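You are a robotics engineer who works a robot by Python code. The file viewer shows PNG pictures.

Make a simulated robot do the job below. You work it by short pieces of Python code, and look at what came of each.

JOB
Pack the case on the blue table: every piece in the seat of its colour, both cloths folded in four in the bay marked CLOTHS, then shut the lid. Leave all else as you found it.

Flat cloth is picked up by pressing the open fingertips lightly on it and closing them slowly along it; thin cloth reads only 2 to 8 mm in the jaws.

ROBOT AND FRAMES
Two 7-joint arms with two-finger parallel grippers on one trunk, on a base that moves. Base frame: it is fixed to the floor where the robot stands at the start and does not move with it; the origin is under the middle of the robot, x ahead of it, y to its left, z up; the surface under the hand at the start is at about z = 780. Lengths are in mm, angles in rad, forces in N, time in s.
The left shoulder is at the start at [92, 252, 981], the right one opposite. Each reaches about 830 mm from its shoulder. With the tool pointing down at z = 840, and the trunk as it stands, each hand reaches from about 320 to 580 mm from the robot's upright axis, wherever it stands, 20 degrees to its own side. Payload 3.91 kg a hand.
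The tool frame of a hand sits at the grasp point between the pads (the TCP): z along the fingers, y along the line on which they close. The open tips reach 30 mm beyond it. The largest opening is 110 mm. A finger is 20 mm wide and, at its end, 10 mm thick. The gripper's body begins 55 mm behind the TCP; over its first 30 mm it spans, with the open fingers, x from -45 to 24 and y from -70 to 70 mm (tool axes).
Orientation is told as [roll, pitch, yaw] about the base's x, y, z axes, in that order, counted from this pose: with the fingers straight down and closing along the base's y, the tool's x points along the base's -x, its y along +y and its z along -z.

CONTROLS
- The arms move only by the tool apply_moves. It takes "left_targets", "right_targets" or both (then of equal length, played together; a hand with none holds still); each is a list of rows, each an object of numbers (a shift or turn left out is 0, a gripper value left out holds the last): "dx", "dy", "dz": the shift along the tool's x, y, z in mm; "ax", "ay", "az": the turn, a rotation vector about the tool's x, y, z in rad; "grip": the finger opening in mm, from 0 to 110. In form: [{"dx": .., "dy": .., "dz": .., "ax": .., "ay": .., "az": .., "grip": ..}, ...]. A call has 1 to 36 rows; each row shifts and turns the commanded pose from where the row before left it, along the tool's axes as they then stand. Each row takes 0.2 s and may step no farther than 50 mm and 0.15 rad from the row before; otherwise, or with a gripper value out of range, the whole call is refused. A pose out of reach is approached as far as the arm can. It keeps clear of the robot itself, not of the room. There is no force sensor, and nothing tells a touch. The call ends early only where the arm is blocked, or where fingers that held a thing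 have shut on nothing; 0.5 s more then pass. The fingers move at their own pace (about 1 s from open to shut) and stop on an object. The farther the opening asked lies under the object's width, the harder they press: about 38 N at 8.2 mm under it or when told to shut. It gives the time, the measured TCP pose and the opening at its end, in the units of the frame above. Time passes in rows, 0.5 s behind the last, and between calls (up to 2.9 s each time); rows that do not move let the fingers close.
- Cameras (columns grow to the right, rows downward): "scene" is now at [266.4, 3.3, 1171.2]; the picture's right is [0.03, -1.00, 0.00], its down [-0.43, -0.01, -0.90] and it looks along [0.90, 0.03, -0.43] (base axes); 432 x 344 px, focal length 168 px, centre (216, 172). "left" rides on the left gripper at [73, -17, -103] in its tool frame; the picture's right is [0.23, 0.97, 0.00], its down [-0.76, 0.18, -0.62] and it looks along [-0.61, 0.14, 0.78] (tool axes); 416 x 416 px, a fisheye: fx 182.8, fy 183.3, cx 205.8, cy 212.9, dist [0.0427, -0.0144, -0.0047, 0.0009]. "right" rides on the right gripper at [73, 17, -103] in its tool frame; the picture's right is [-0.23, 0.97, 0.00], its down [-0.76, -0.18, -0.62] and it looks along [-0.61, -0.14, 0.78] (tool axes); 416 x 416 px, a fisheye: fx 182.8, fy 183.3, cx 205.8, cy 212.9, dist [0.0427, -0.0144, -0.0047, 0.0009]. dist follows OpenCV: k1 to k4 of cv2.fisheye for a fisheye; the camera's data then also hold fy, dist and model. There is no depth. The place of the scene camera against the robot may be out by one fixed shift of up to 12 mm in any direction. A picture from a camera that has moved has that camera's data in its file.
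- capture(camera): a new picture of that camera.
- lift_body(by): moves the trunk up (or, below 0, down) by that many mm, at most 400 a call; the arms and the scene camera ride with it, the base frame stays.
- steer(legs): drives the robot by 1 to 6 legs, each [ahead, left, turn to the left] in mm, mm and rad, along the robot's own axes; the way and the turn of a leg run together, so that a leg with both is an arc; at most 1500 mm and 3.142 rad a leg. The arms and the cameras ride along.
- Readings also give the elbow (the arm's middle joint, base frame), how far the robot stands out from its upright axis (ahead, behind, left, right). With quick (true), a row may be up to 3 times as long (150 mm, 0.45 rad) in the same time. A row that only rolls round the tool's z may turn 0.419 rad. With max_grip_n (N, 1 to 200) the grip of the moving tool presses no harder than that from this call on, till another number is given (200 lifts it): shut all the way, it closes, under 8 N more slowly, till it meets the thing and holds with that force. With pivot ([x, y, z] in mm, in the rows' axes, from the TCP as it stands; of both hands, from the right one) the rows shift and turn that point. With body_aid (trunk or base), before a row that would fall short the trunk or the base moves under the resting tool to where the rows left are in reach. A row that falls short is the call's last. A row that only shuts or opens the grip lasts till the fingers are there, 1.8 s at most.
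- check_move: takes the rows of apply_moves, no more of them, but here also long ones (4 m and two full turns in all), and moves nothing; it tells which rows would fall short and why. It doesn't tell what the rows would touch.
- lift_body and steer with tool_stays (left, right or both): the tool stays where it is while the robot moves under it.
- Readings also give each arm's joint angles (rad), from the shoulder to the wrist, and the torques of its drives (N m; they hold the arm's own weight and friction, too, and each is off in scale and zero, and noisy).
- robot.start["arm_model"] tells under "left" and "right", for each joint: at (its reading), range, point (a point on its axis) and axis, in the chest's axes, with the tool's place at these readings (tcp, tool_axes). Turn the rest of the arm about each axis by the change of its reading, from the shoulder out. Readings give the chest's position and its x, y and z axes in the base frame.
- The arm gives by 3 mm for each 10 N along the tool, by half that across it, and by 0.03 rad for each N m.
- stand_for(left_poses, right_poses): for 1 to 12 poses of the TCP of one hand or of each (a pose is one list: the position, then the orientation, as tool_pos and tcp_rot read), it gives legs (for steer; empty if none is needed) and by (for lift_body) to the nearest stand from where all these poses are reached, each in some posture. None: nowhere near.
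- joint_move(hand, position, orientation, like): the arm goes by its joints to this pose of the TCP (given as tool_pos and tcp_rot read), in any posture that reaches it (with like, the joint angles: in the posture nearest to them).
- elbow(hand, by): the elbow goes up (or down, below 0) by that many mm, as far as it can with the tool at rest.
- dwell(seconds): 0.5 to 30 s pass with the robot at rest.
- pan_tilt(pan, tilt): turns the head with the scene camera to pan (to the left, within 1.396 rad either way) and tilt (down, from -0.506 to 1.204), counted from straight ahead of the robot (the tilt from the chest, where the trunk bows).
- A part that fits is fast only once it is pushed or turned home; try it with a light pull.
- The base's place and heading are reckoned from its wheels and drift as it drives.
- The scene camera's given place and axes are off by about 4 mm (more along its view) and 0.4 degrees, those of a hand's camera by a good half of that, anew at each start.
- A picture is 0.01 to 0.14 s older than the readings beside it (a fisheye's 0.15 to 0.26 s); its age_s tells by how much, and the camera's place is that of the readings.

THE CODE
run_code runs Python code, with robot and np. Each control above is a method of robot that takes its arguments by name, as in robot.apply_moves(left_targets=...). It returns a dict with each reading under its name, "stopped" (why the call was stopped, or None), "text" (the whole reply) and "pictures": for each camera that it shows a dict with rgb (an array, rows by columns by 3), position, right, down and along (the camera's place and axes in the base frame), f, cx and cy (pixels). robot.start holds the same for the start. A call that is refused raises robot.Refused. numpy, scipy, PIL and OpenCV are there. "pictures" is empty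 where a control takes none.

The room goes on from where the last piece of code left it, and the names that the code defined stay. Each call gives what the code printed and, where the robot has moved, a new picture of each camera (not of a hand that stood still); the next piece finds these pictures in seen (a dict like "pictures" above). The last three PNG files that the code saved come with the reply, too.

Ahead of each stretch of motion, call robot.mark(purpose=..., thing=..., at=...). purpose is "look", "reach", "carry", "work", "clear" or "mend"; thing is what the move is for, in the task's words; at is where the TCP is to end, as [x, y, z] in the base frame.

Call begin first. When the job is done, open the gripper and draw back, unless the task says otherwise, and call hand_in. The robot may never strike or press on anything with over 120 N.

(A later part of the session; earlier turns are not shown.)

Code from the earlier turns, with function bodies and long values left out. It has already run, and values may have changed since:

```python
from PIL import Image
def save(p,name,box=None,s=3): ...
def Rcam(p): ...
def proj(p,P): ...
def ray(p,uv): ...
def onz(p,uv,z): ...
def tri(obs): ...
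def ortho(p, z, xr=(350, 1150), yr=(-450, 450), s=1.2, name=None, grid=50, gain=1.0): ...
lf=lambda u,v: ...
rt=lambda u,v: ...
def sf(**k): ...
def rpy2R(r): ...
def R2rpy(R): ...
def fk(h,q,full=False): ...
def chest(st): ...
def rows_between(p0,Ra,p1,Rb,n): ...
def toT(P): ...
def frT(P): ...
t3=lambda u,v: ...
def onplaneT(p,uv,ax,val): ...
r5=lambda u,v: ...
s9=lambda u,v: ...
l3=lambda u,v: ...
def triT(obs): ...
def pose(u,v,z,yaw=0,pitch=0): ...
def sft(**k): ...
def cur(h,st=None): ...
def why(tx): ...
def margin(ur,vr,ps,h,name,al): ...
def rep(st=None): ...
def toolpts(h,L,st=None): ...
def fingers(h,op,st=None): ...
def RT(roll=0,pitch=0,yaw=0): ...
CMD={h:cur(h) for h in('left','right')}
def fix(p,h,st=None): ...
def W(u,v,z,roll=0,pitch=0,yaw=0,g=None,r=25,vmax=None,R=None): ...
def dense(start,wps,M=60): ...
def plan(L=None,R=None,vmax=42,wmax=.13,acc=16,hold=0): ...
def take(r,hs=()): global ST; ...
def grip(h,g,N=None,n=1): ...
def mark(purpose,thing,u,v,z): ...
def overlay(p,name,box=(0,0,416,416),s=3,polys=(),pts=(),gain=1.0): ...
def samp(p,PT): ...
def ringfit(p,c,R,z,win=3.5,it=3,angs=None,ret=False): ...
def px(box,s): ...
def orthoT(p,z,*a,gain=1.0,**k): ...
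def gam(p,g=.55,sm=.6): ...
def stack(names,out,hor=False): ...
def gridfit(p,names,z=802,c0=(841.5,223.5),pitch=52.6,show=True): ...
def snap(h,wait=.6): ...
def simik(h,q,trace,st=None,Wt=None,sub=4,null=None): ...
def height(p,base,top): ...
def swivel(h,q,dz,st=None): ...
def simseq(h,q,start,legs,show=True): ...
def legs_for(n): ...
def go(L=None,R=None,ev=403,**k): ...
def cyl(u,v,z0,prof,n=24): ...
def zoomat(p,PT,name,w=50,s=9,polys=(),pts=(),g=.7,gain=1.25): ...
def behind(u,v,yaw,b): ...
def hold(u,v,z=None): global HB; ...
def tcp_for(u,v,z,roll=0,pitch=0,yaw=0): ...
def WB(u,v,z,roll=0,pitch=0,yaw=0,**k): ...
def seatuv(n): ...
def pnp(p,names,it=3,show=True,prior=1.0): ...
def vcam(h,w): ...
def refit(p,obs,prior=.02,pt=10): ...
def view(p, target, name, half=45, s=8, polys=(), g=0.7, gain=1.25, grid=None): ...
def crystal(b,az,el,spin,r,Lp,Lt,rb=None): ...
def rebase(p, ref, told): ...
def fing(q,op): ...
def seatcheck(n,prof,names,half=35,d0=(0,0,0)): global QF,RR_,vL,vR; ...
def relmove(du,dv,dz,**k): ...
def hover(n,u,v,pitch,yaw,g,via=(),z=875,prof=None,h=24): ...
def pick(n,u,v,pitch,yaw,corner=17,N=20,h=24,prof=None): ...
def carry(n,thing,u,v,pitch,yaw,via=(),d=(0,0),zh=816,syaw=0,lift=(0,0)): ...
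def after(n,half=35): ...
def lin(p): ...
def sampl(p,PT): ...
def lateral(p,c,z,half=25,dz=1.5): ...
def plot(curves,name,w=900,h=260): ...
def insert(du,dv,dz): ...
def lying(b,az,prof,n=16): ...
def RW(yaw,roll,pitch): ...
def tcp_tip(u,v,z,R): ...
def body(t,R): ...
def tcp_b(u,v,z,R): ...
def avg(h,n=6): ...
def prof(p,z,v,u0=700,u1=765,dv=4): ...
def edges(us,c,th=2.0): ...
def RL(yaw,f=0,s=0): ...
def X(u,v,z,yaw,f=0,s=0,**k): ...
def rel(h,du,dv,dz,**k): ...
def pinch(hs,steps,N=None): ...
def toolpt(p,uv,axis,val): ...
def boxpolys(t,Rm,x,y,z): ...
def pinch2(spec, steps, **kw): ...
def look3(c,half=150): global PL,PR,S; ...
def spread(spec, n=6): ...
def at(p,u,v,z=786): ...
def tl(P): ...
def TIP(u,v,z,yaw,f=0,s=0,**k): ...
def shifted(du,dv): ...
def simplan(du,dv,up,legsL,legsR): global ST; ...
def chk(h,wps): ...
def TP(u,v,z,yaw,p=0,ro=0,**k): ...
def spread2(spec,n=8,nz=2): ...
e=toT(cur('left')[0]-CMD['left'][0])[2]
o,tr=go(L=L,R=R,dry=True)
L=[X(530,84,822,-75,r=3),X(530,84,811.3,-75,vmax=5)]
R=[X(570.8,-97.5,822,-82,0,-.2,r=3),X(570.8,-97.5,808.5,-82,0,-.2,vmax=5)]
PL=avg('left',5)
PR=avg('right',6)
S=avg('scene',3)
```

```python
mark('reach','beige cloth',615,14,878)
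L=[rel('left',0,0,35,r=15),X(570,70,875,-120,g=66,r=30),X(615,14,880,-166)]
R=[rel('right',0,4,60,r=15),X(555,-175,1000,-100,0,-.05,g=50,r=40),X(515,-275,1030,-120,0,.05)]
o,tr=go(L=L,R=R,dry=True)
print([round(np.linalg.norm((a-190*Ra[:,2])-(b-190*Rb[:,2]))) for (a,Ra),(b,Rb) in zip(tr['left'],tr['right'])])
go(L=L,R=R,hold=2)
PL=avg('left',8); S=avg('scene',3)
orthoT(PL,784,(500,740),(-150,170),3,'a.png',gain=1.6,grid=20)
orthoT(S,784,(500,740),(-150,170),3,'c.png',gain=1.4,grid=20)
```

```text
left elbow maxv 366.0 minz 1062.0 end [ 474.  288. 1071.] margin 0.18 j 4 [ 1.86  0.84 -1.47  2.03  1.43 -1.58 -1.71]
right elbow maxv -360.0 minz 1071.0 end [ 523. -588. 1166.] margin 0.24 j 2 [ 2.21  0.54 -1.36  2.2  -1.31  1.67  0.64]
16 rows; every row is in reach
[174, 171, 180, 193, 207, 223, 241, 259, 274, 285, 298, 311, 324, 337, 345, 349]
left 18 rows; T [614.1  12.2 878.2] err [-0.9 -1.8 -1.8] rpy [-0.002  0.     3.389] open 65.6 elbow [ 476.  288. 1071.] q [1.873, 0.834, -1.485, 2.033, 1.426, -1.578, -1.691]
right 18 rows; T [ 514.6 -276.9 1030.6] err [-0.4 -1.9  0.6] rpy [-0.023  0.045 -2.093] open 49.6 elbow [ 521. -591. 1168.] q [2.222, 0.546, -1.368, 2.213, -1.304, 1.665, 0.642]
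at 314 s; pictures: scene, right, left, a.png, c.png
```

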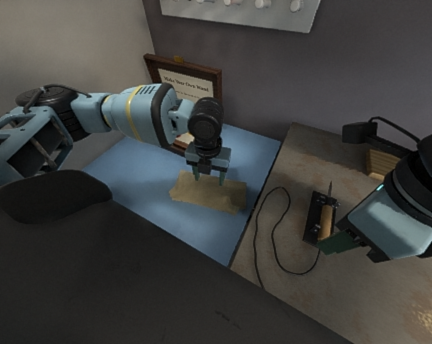

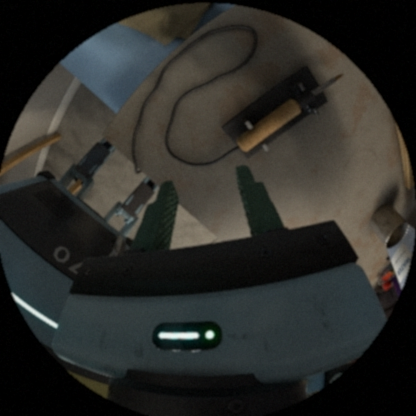

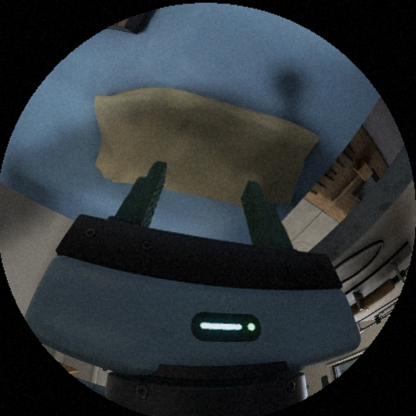

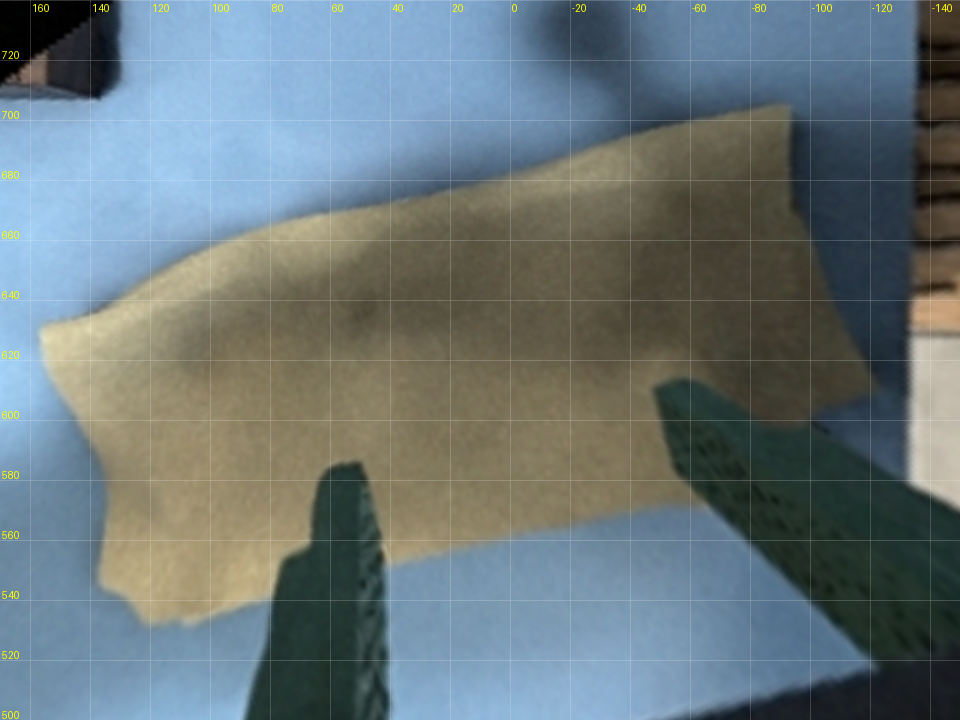

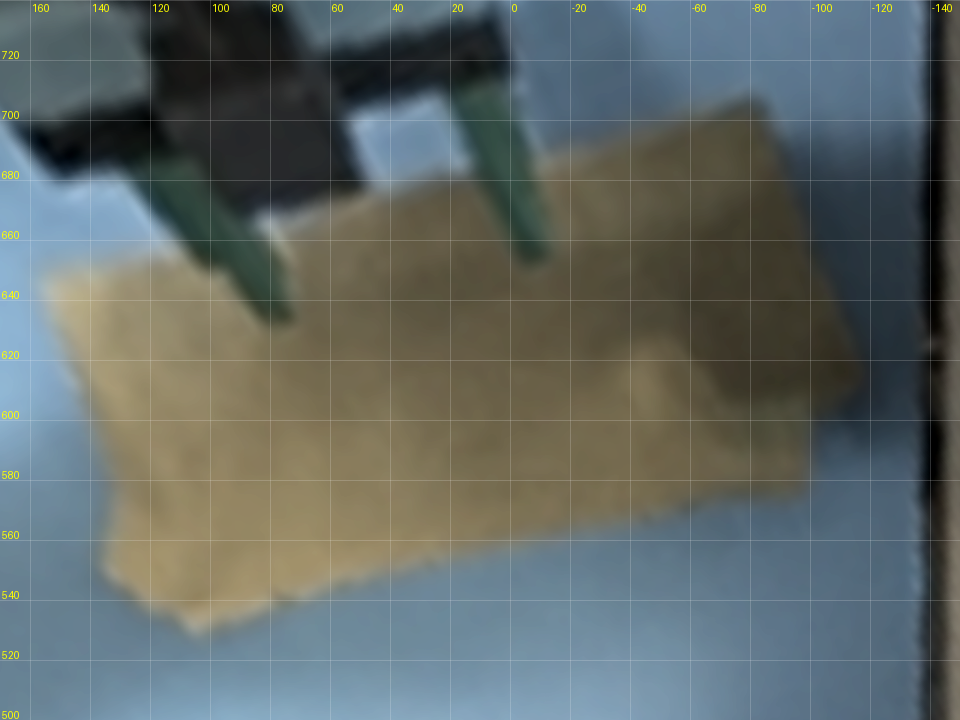

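```python
mark('mend','beige cloth',553,107,850)
L=[X(580,75,872,-178,g=31,r=20),X(553,107,850,-188)]
R=[X(545,-200,1005,-135,0,.05,g=31,r=40),TP(574,-75,880,-170,.2)]
o,tr=go(L=L,R=R,dry=True)
go(L=L,R=R,hold=2)
PL=avg('left',8); PR=avg('right',6)
orthoT(PL,785,(500,650),(30,180),6,'a.png',gain=1.6,grid=10)
orthoT(PR,783,(540,690),(-150,0),6,'b.png',gain=1.7,grid=10)
print(toT(PL['position']))
```

```text
left elbow maxv 360.0 minz 1073.0 end [ 381.  360. 1078.] margin 0.27 j 4 [ 1.8   1.19 -1.53  2.24  1.36 -1.47 -2.21]
right elbow maxv -388.0 minz 1127.0 end [ 558. -388. 1127.] margin 0.33 j 2 [ 2.11 -0.08 -1.67  1.69 -1.74  1.47  1.6 ]
9 rows; every row is in reach
left 11 rows; T [551.  105.4 848.7] err [-2.  -1.6 -1.3] rpy [-0.006  0.002  3.006] open 30.4 elbow [ 381.  360. 1075.] q [1.78, 1.189, -1.515, 2.253, 1.349, -1.477, -2.196]
right 11 rows; T [567.5 -77.4 909.5] err [-0.6 -1.3  0.1] rpy [-0.001  0.201  3.315] open 30.7 elbow [ 558. -390. 1122.] q [2.094, -0.068, -1.655, 1.7, -1.756, 1.485, 1.602]
[624.798 111.656 951.944]
at 316 s; pictures: scene, right, left, a.png, b.png
```

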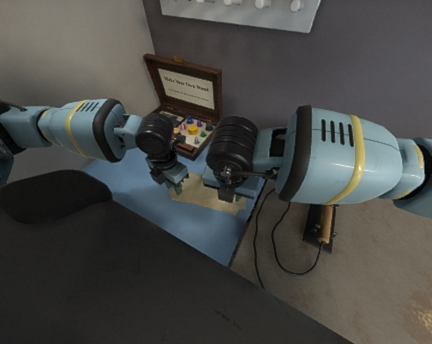

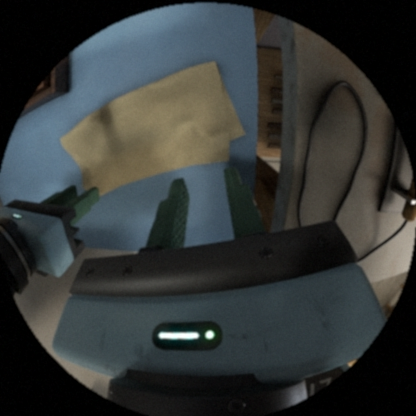

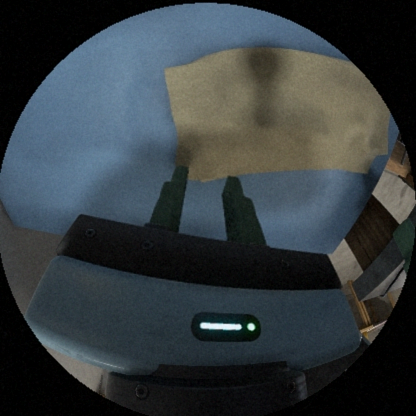

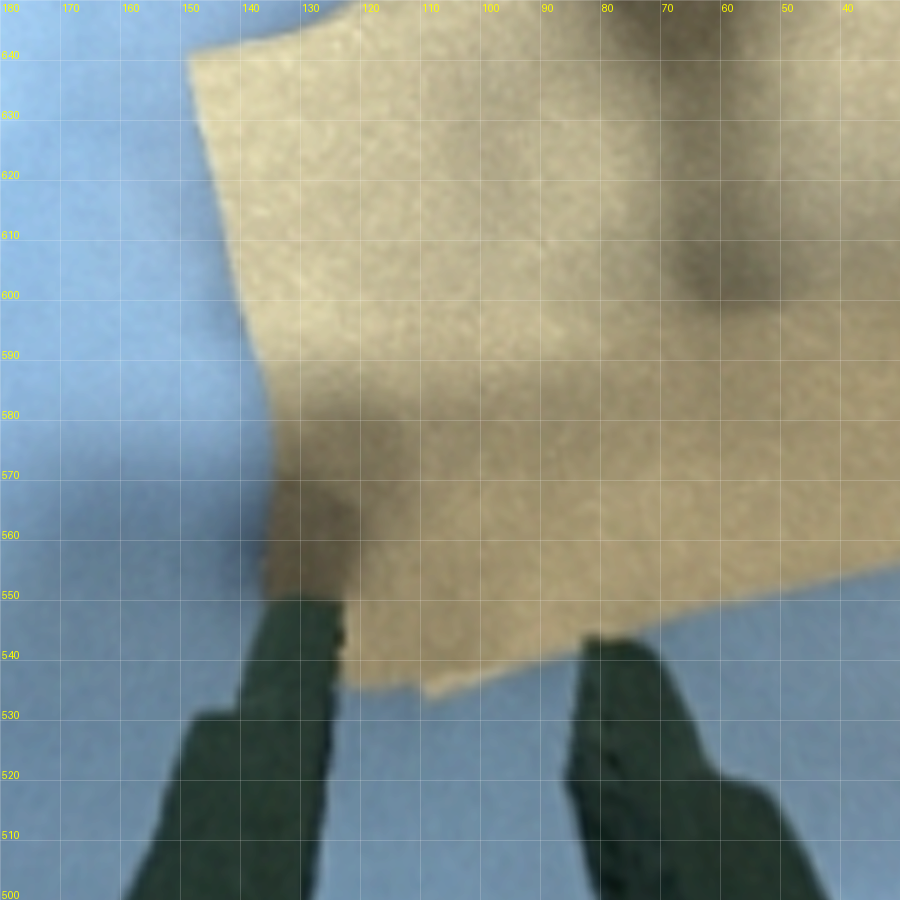

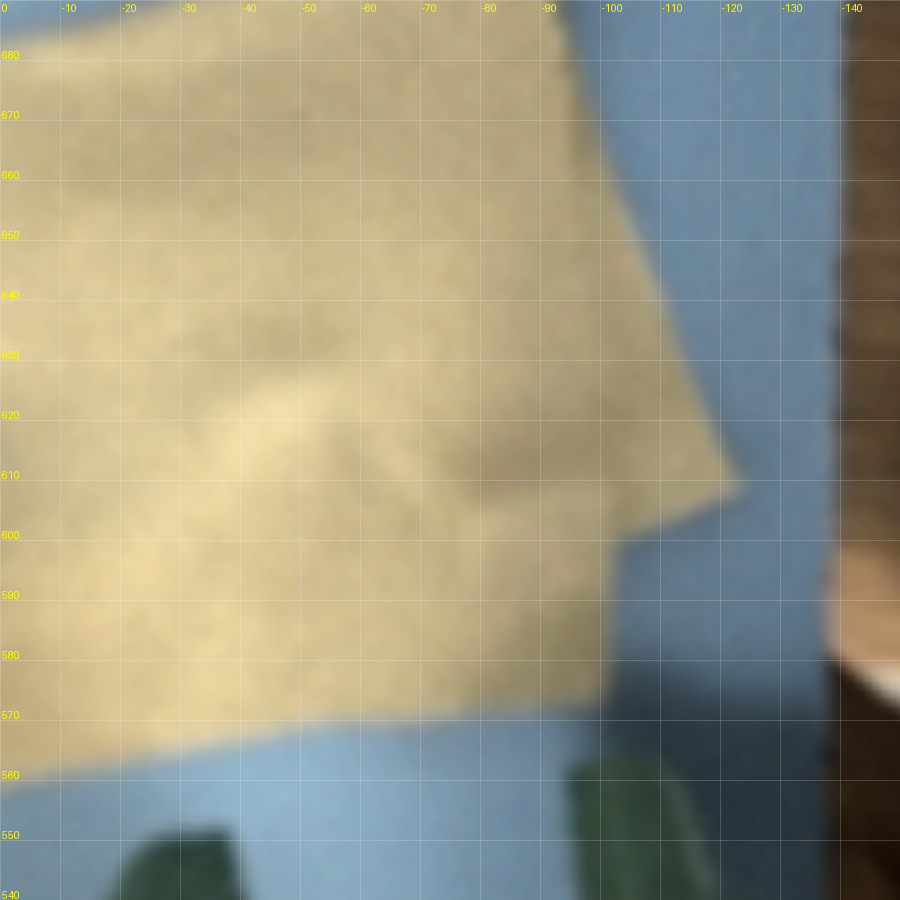

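```python
mark('mend','beige cloth',544,138,811)
L=[X(552.5,108.8,824,-178,r=3),X(552.5,108.8,811,-178,vmax=5,r=1),X(544.5,139,811,-178,vmax=8)]
R=[TP(575,-65,860,-172,.25,r=10),TP(576,-55,845,-174,.28,r=5),TP(576,-45,825,-175,.28)]
go(L=L,R=R,acc=8,hold=2)
PL=avg('left',6); PR=avg('right',6)
orthoT(PL,784,(500,650),(50,200),6,'a.png',gain=1.6,grid=10)
orthoT(PR,783,(530,680),(-130,20),6,'b.png',gain=1.7,grid=10)
```

```text
left 14 rows; T [543.9 136.3 813.3] err [-0.6 -2.7  2.3] rpy [0.004 0.006 3.178] open 30.7 elbow [ 355.  371. 1072.] q [1.714, 1.271, -1.567, 2.22, 1.278, -1.365, -2.115]
right 14 rows; T [567.4 -46.4 854.8] err [-0.3 -0.7  1. ] rpy [0.003 0.278 3.23 ] open 30.7 elbow [ 549. -350. 1098.] q [2.03, -0.192, -1.775, 1.588, -1.892, 1.421, 1.742]
at 319 s; pictures: scene, right, left, a.png, b.png
```

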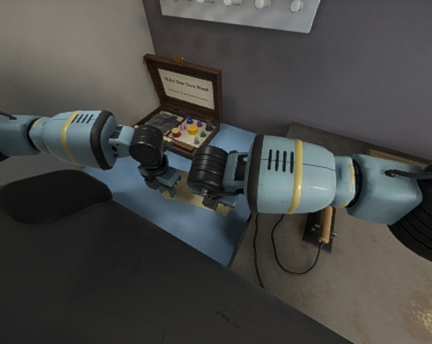

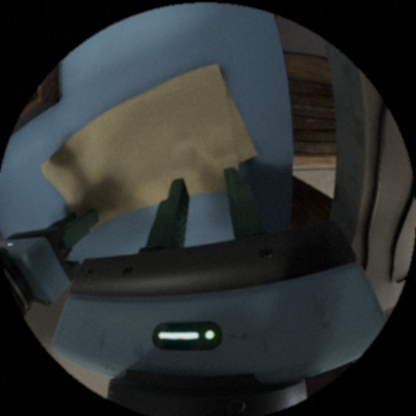

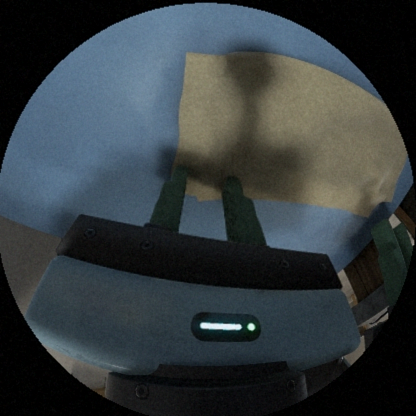

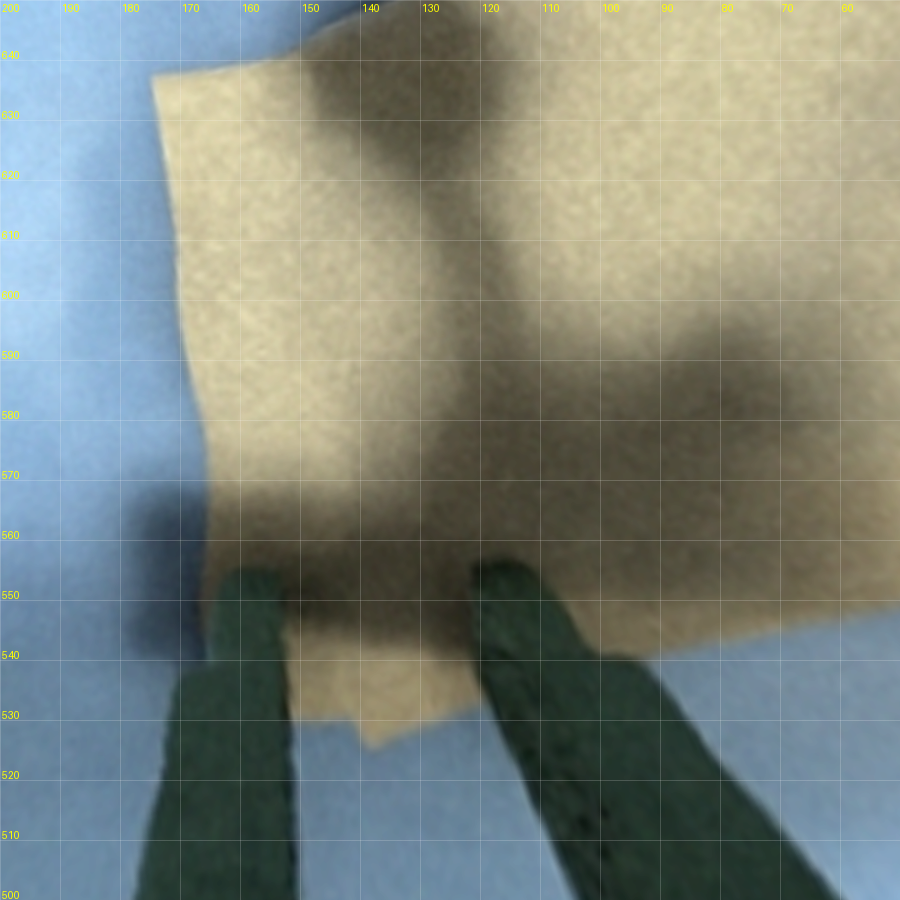

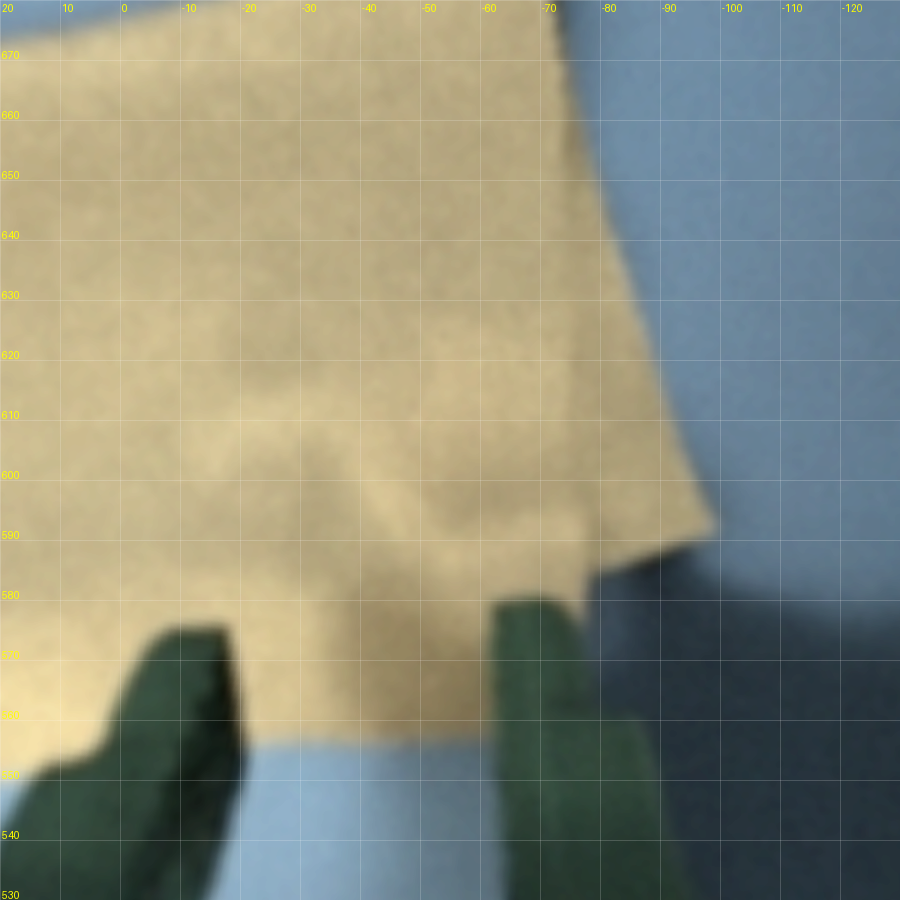

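```python
mark('mend','beige cloth',564,-33,808)
go(R=[TP(573,-47.5,790,-180,.28,r=3),TP(573,-47.5,778.8,-180,.28,vmax=5)],acc=8,hold=1)
pinch2({'right':([0,15,0],True)},[27,23,19,15,11,7,3,0])
PR=avg('right',4); save(gam(PR,.8,0),'b.png',(80,60,340,280),3)
```

```text
right 7 rows; T [565.1 -48.7 810.9] err [ 0.4 -1.2  3.3] rpy [0.004 0.281 3.146] open 30.7 elbow [ 545. -344. 1072.] q [1.951, -0.213, -1.841, 1.545, -1.96, 1.391, 1.833]
right open 1.9 err [-0.5 -1.9  3.4] None t 322.6
at 323 s; pictures: scene, right, b.png
```

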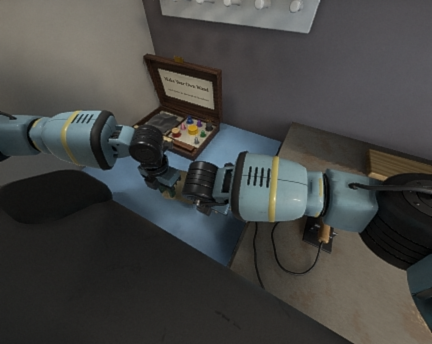

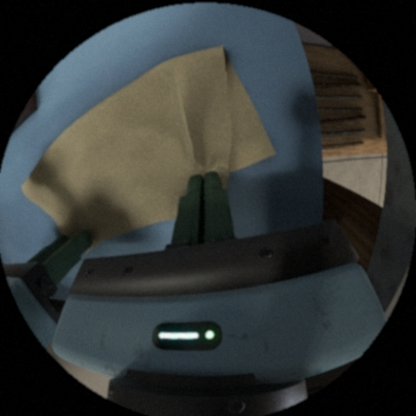

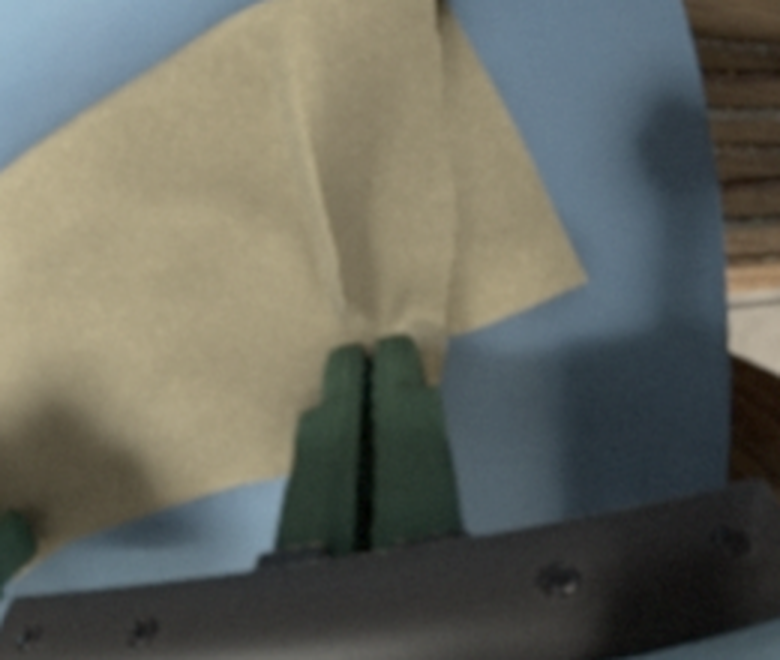

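```python
mark('mend','beige cloth',544,154,811)
R=[TP(575,-30,793,-180,.28,r=6),TP(581,-4,793,-180,.28,r=6),TP(582,-2,779.5,-180,.28,vmax=6)]
go(R=R,acc=8,vmax=14)
pinch2({'left':([-.5,15,0],True)},[27,23,19,15,11,7,3,0])
PL=avg('left',4); save(gam(PL,.8,0),'a.png',(80,40,340,280),3)
PR=avg('right',4); save(gam(PR,.8,0),'b.png',(0,20,340,280),3)
```

```text
6 rows; right hand would fall short: row 5, 6 (row 5: the arm would meet the robot's body; short by 6.0 mm and 0.0 rad; no clear posture reaches the last pose from here; it does with the base 71.0 mm ahead and 71.0 to the left; it does with the tool turned by [0.244, -0.07, 0.07] rad about the base axes; with body_aid the robot looks for a place from which the rows are in reach)
Traceback (most recent call last):
  File "code188", line 3, in <module>
    go(R=R,acc=8,vmax=14)
    ~~^^^^^^^^^^^^^^^^^^^
  File "code35", line 11, in go
    return _go(L,R,**k)
  File "code18", line 53, in go
    if not dry: raise RuntimeError('not moved')
                ^^^^^^^^^^^^^^^^^^^^^^^^^^^^^^^
RuntimeError: not moved
at 323 s; pictures: scene
```

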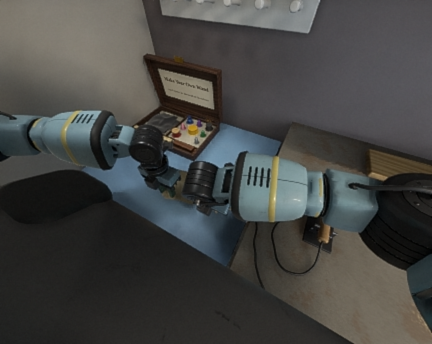

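```python
rep()
print({h:(np.round(toT(CMD[h][0]),1) if isinstance(CMD[h],(list,tuple)) else CMD[h]) for h in CMD})
```

```text
left T [543.7 136.4 813.3] rpy [0.001 0.005 3.18 ] open 30.7 elbow [ 355.  371. 1072.] q [1.714, 1.271, -1.567, 2.22, 1.278, -1.365, -2.115]
right T [564.2 -34.4 811. ] rpy [0.    0.285 3.143] open 1.9 elbow [ 541. -332. 1070.] q [1.944, -0.255, -1.836, 1.492, -1.958, 1.393, 1.824]
base [ 158.9 -187.3] -0.009 chest [ 212. -189. 1126.] t 322.6 stopped None
{'left': array([544.5, 139. , 811. ]), 'right': array([564.7, -32.5, 807.6])}
at 323 s; pictures: none, as the robot has not moved
```

```python
m=look3([590,30,785],170)
for (v,yaw,p,ro) in [(-10,-180,.28,0),(-13,-180,.28,0),(-4,-180,.28,-.08),(-4,-180,.28,.08),(-4,-165,.28,0),(-4,-180,.15,0),(-4,-180,.35,0)]:
    print(v,yaw,p,ro, toT(TP(582,v,779.5,yaw,p,ro)['p']).round(1)); chk('right',[TP(575,-30,793,-180,.28),TP(581,v-2,793,yaw,p,ro),TP(582,v,779.5,yaw,p,ro)])
```

```text
-10 -180 0.28 0 [573.7 -10.  808.3]
every row is in reach
-13 -180 0.28 0 [573.7 -13.  808.3]
every row is in reach
-4 -180 0.28 -0.08 [573.7  -6.3 808.2]
every row is in reach
-4 -180 0.28 0.08 [573.7  -1.7 808.2]
right hand would fall short: row 2 (row 2: the arm would meet the robot's body; short by 14.0 mm and 0.035 rad; no clear posture reaches the last pose from here; it does with the base 71.0 mm ahead and 71.0 to the left; it does with the tool turned by [0.244, 
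-4 -165 0.28 0 [574.   -6.1 808.3]
every row is in reach
-4 -180 0.15 0 [577.5  -4.  809.2]
right hand would fall short: row 2 (row 2: the arm would meet the robot's body; short by 6.0 mm and 0.035 rad; no clear posture reaches the last pose from here; it does with the base 71.0 mm ahead and 71.0 to the left; it does with the tool turned by [0.244, -
-4 -180 0.35 0 [571.7  -4.  807.7]
every row is in reach
at 323 s; pictures: scene, a.png, b.png, c.png
```

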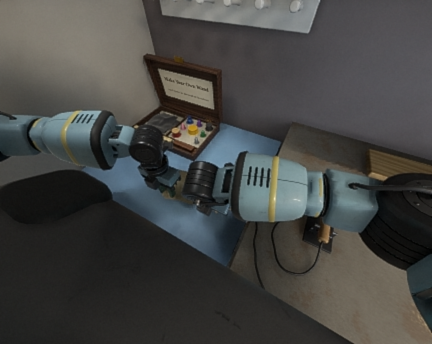

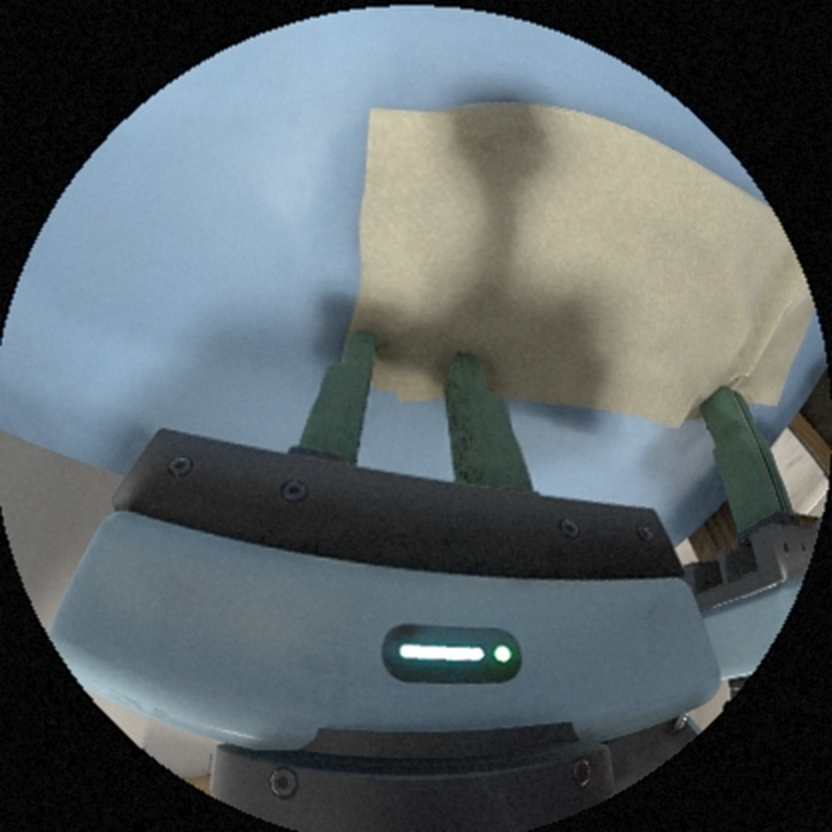

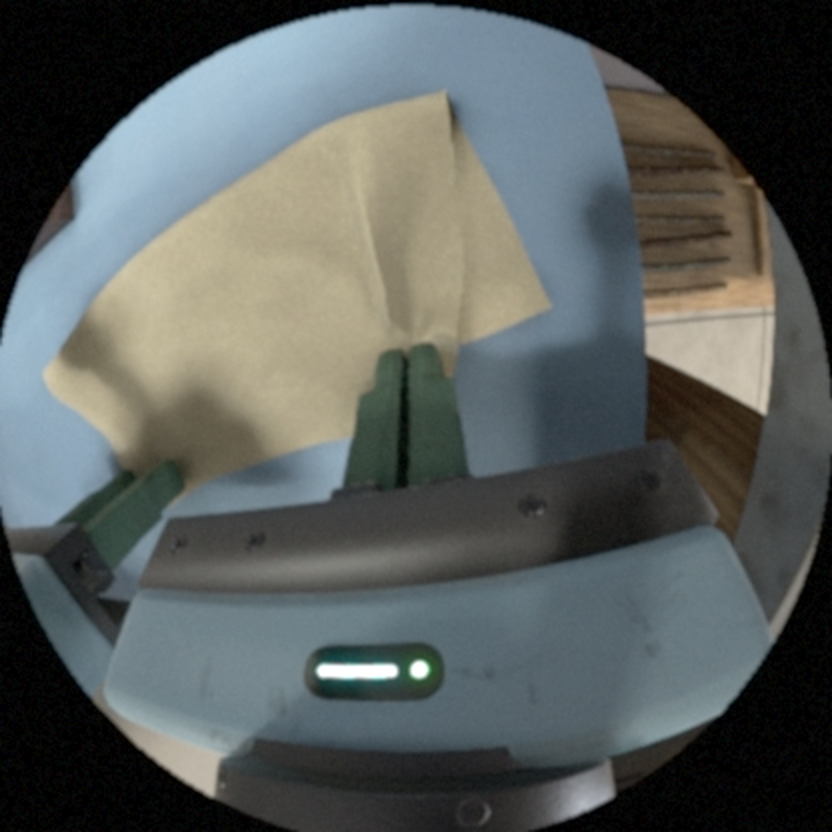

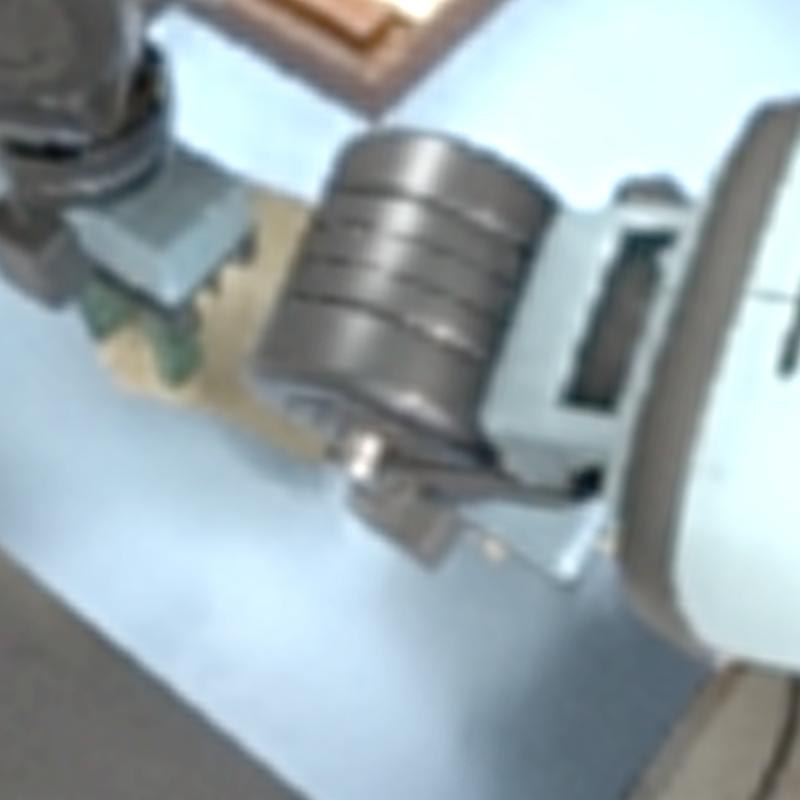

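```python
mark('mend','beige cloth',572,-5,808)
go(R=[TP(575,-30,793,-180,.29,-.01,r=6),TP(581,-5,793,-180,.3,-.04,r=6),TP(582,-3,779.2,-180,.3,-.04,vmax=40)],hold=2,vmax=120)
rep(); print(toT(cur('right')[0]-CMD['right'][0]).round(1))
m=look3([590,30,785],170)
```

```text
right 6 rows; T [572.9  -5.  811.5] err [-0.2 -0.9  3.7] rpy [-0.036  0.299  3.134] open 1.9 elbow [ 524. -318. 1021.] q [1.766, -0.293, -1.67, 1.377, -2.155, 1.51, 1.707]
left T [543.7 136.5 813.3] rpy [0.001 0.005 3.18 ] open 30.7 elbow [ 354.  371. 1072.] q [1.716, 1.271, -1.567, 2.222, 1.278, -1.367, -2.115]
right T [572.9  -5.  811.5] rpy [-0.036  0.299  3.134] open 1.9 elbow [ 524. -318. 1021.] q [1.766, -0.293, -1.67, 1.377, -2.155, 1.51, 1.707]
base [ 158.9 -187.3] -0.009 chest [ 212. -189. 1126.] t 324.5 stopped None
[-0.2 -0.9  3.7]
at 325 s; pictures: scene, right, a.png, b.png, c.png
```

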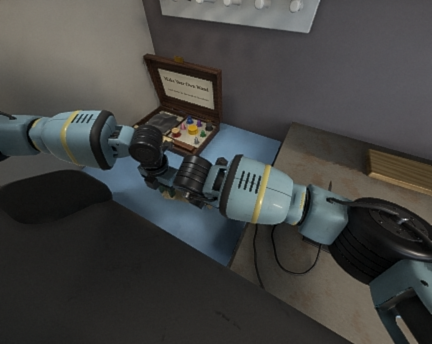

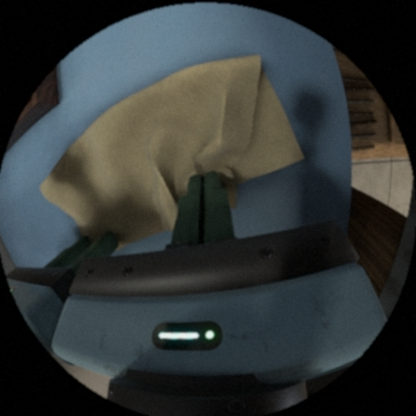

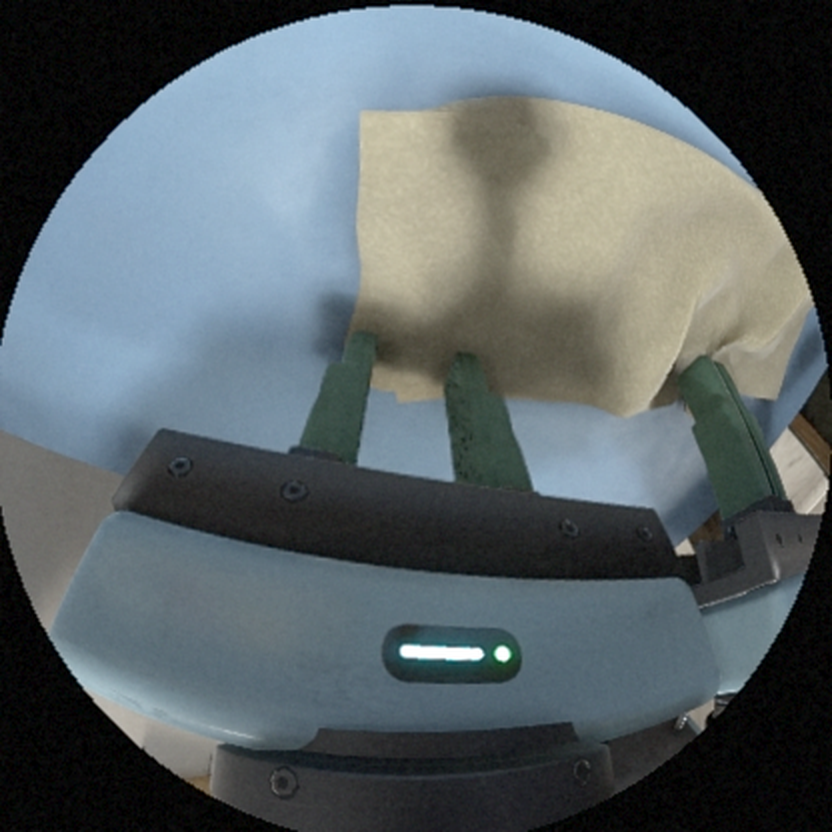

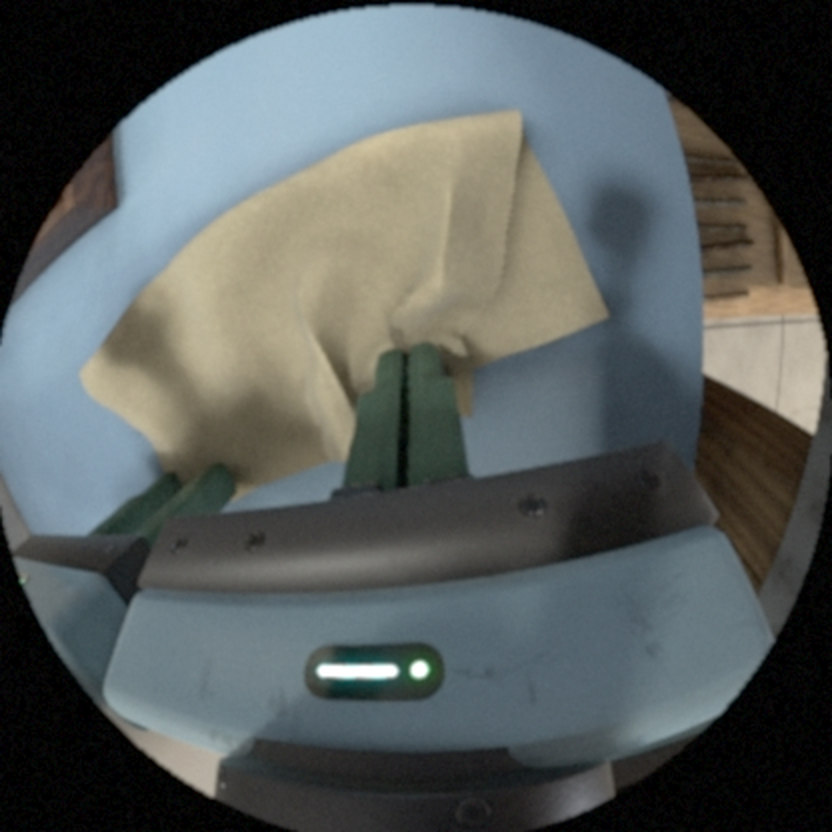

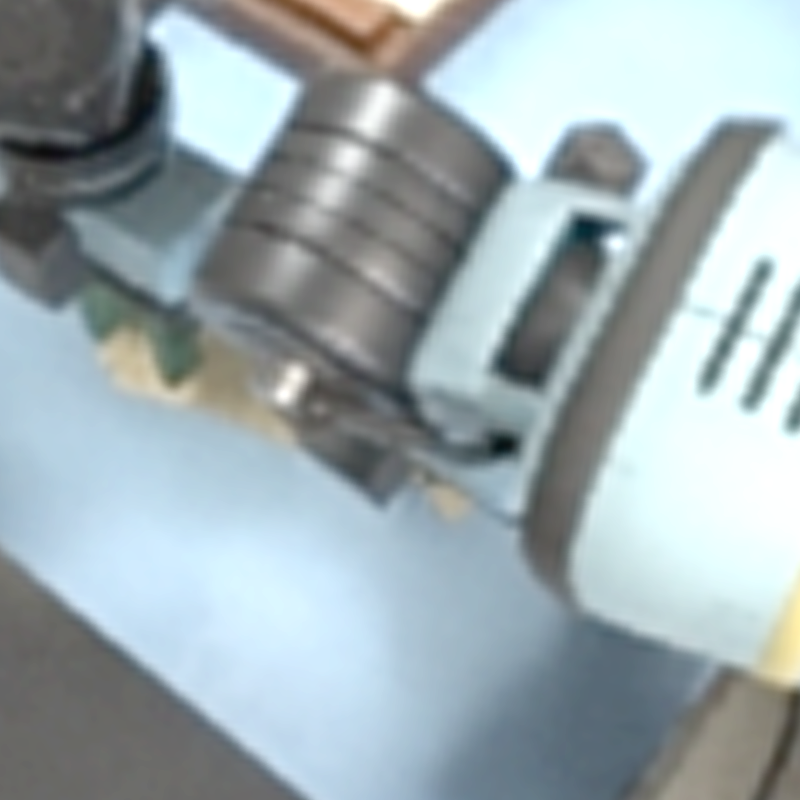

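```python
mark('mend','beige cloth',544,154,812)
pinch2({'left':([-.5,15,0],True)},[27,23,19,15,11,7,3,0])
rep()
m=look3([590,30,785],170)
```

```text
left open 2.9 err [-1.3 -3.9  2.2] None t 326.6
left T [542.7 150.1 813.2] rpy [0.009 0.009 3.178] open 2.9 elbow [ 342.  377. 1076.] q [1.709, 1.311, -1.562, 2.213, 1.288, -1.346, -2.164]
right T [572.4  -4.1 811.8] rpy [-0.043  0.3    3.134] open 1.9 elbow [ 524. -319. 1020.] q [1.765, -0.291, -1.67, 1.382, -2.159, 1.504, 1.709]
base [ 158.9 -187.3] -0.009 chest [ 212. -189. 1126.] t 326.6 stopped None
at 327 s; pictures: scene, left, a.png, b.png, c.png
```

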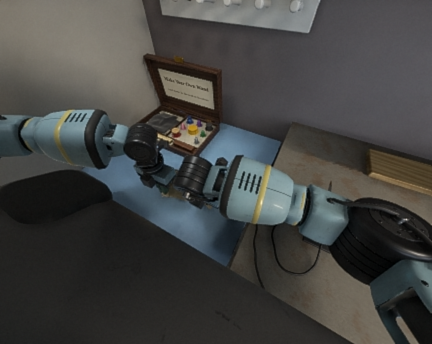

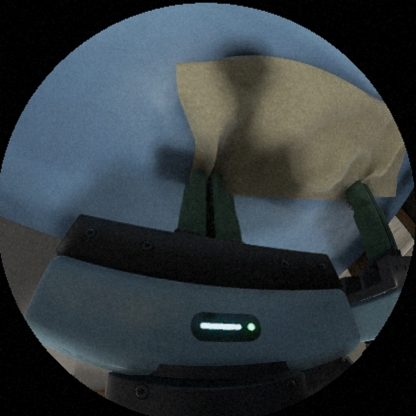

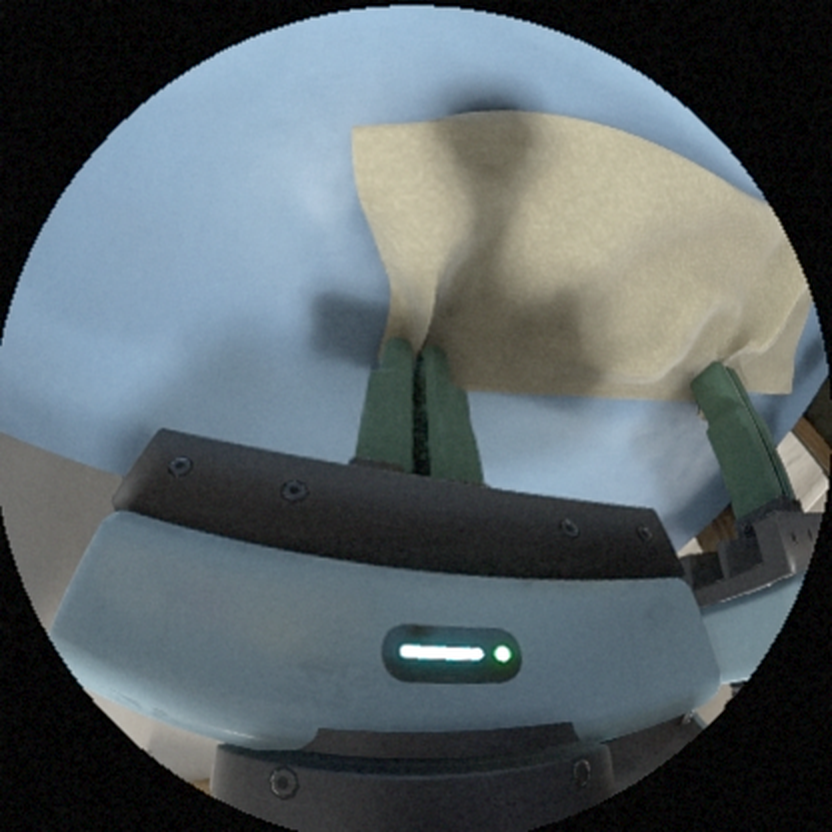

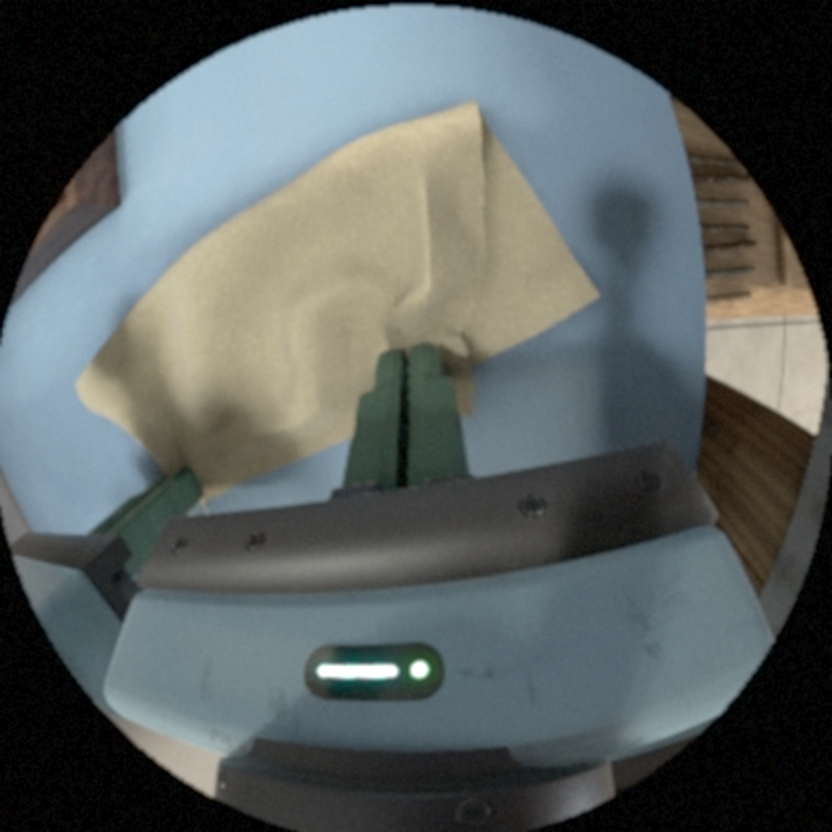

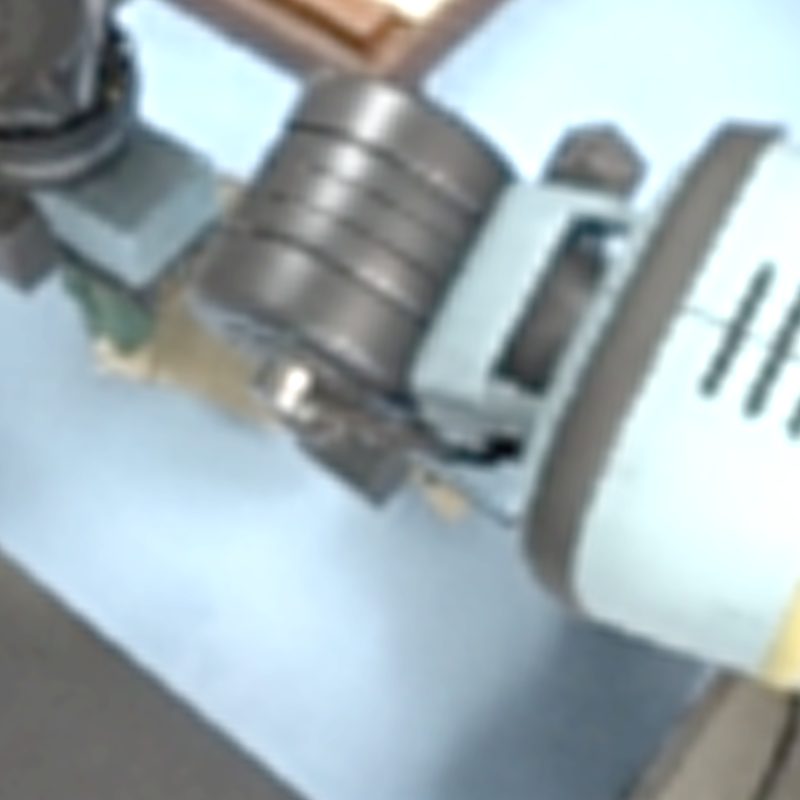

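```python
mark('mend','beige cloth',560,140,845)
go(L=[X(547,148,826,-178,r=6),X(560,140,848,-175)],hold=2,vmax=100)
m=look3([560,100,795],100)
view(PR,[550,130,800],'d.png',half=70,s=6,g=.7,gain=1.3); view(PL,[560,120,800],'e.png',half=70,s=6,g=.7,gain=1.3)
stack(['d.png','e.png'],'f.png') if False else None
I=Image.new('RGB',(1680,840)); I.paste(Image.open('d.png'),(0,0)); I.paste(Image.open('e.png'),(840,0)); I.save('f.png')
m=view(S,[560,100,795],'c.png',half=100,s=4,g=.6,gain=1.3); save(gam(PL,.7,0),'a.png',(0,0,416,416),2)
```

```text
left 6 rows; T [557.9 138.6 846.9] err [-2.1 -1.4 -1.1] rpy [0.002 0.003 3.235] open 2.9 elbow [ 358.  371. 1080.] q [1.766, 1.265, -1.501, 2.204, 1.367, -1.447, -2.091]
at 328 s; pictures: scene, left, f.png, c.png, a.png
```

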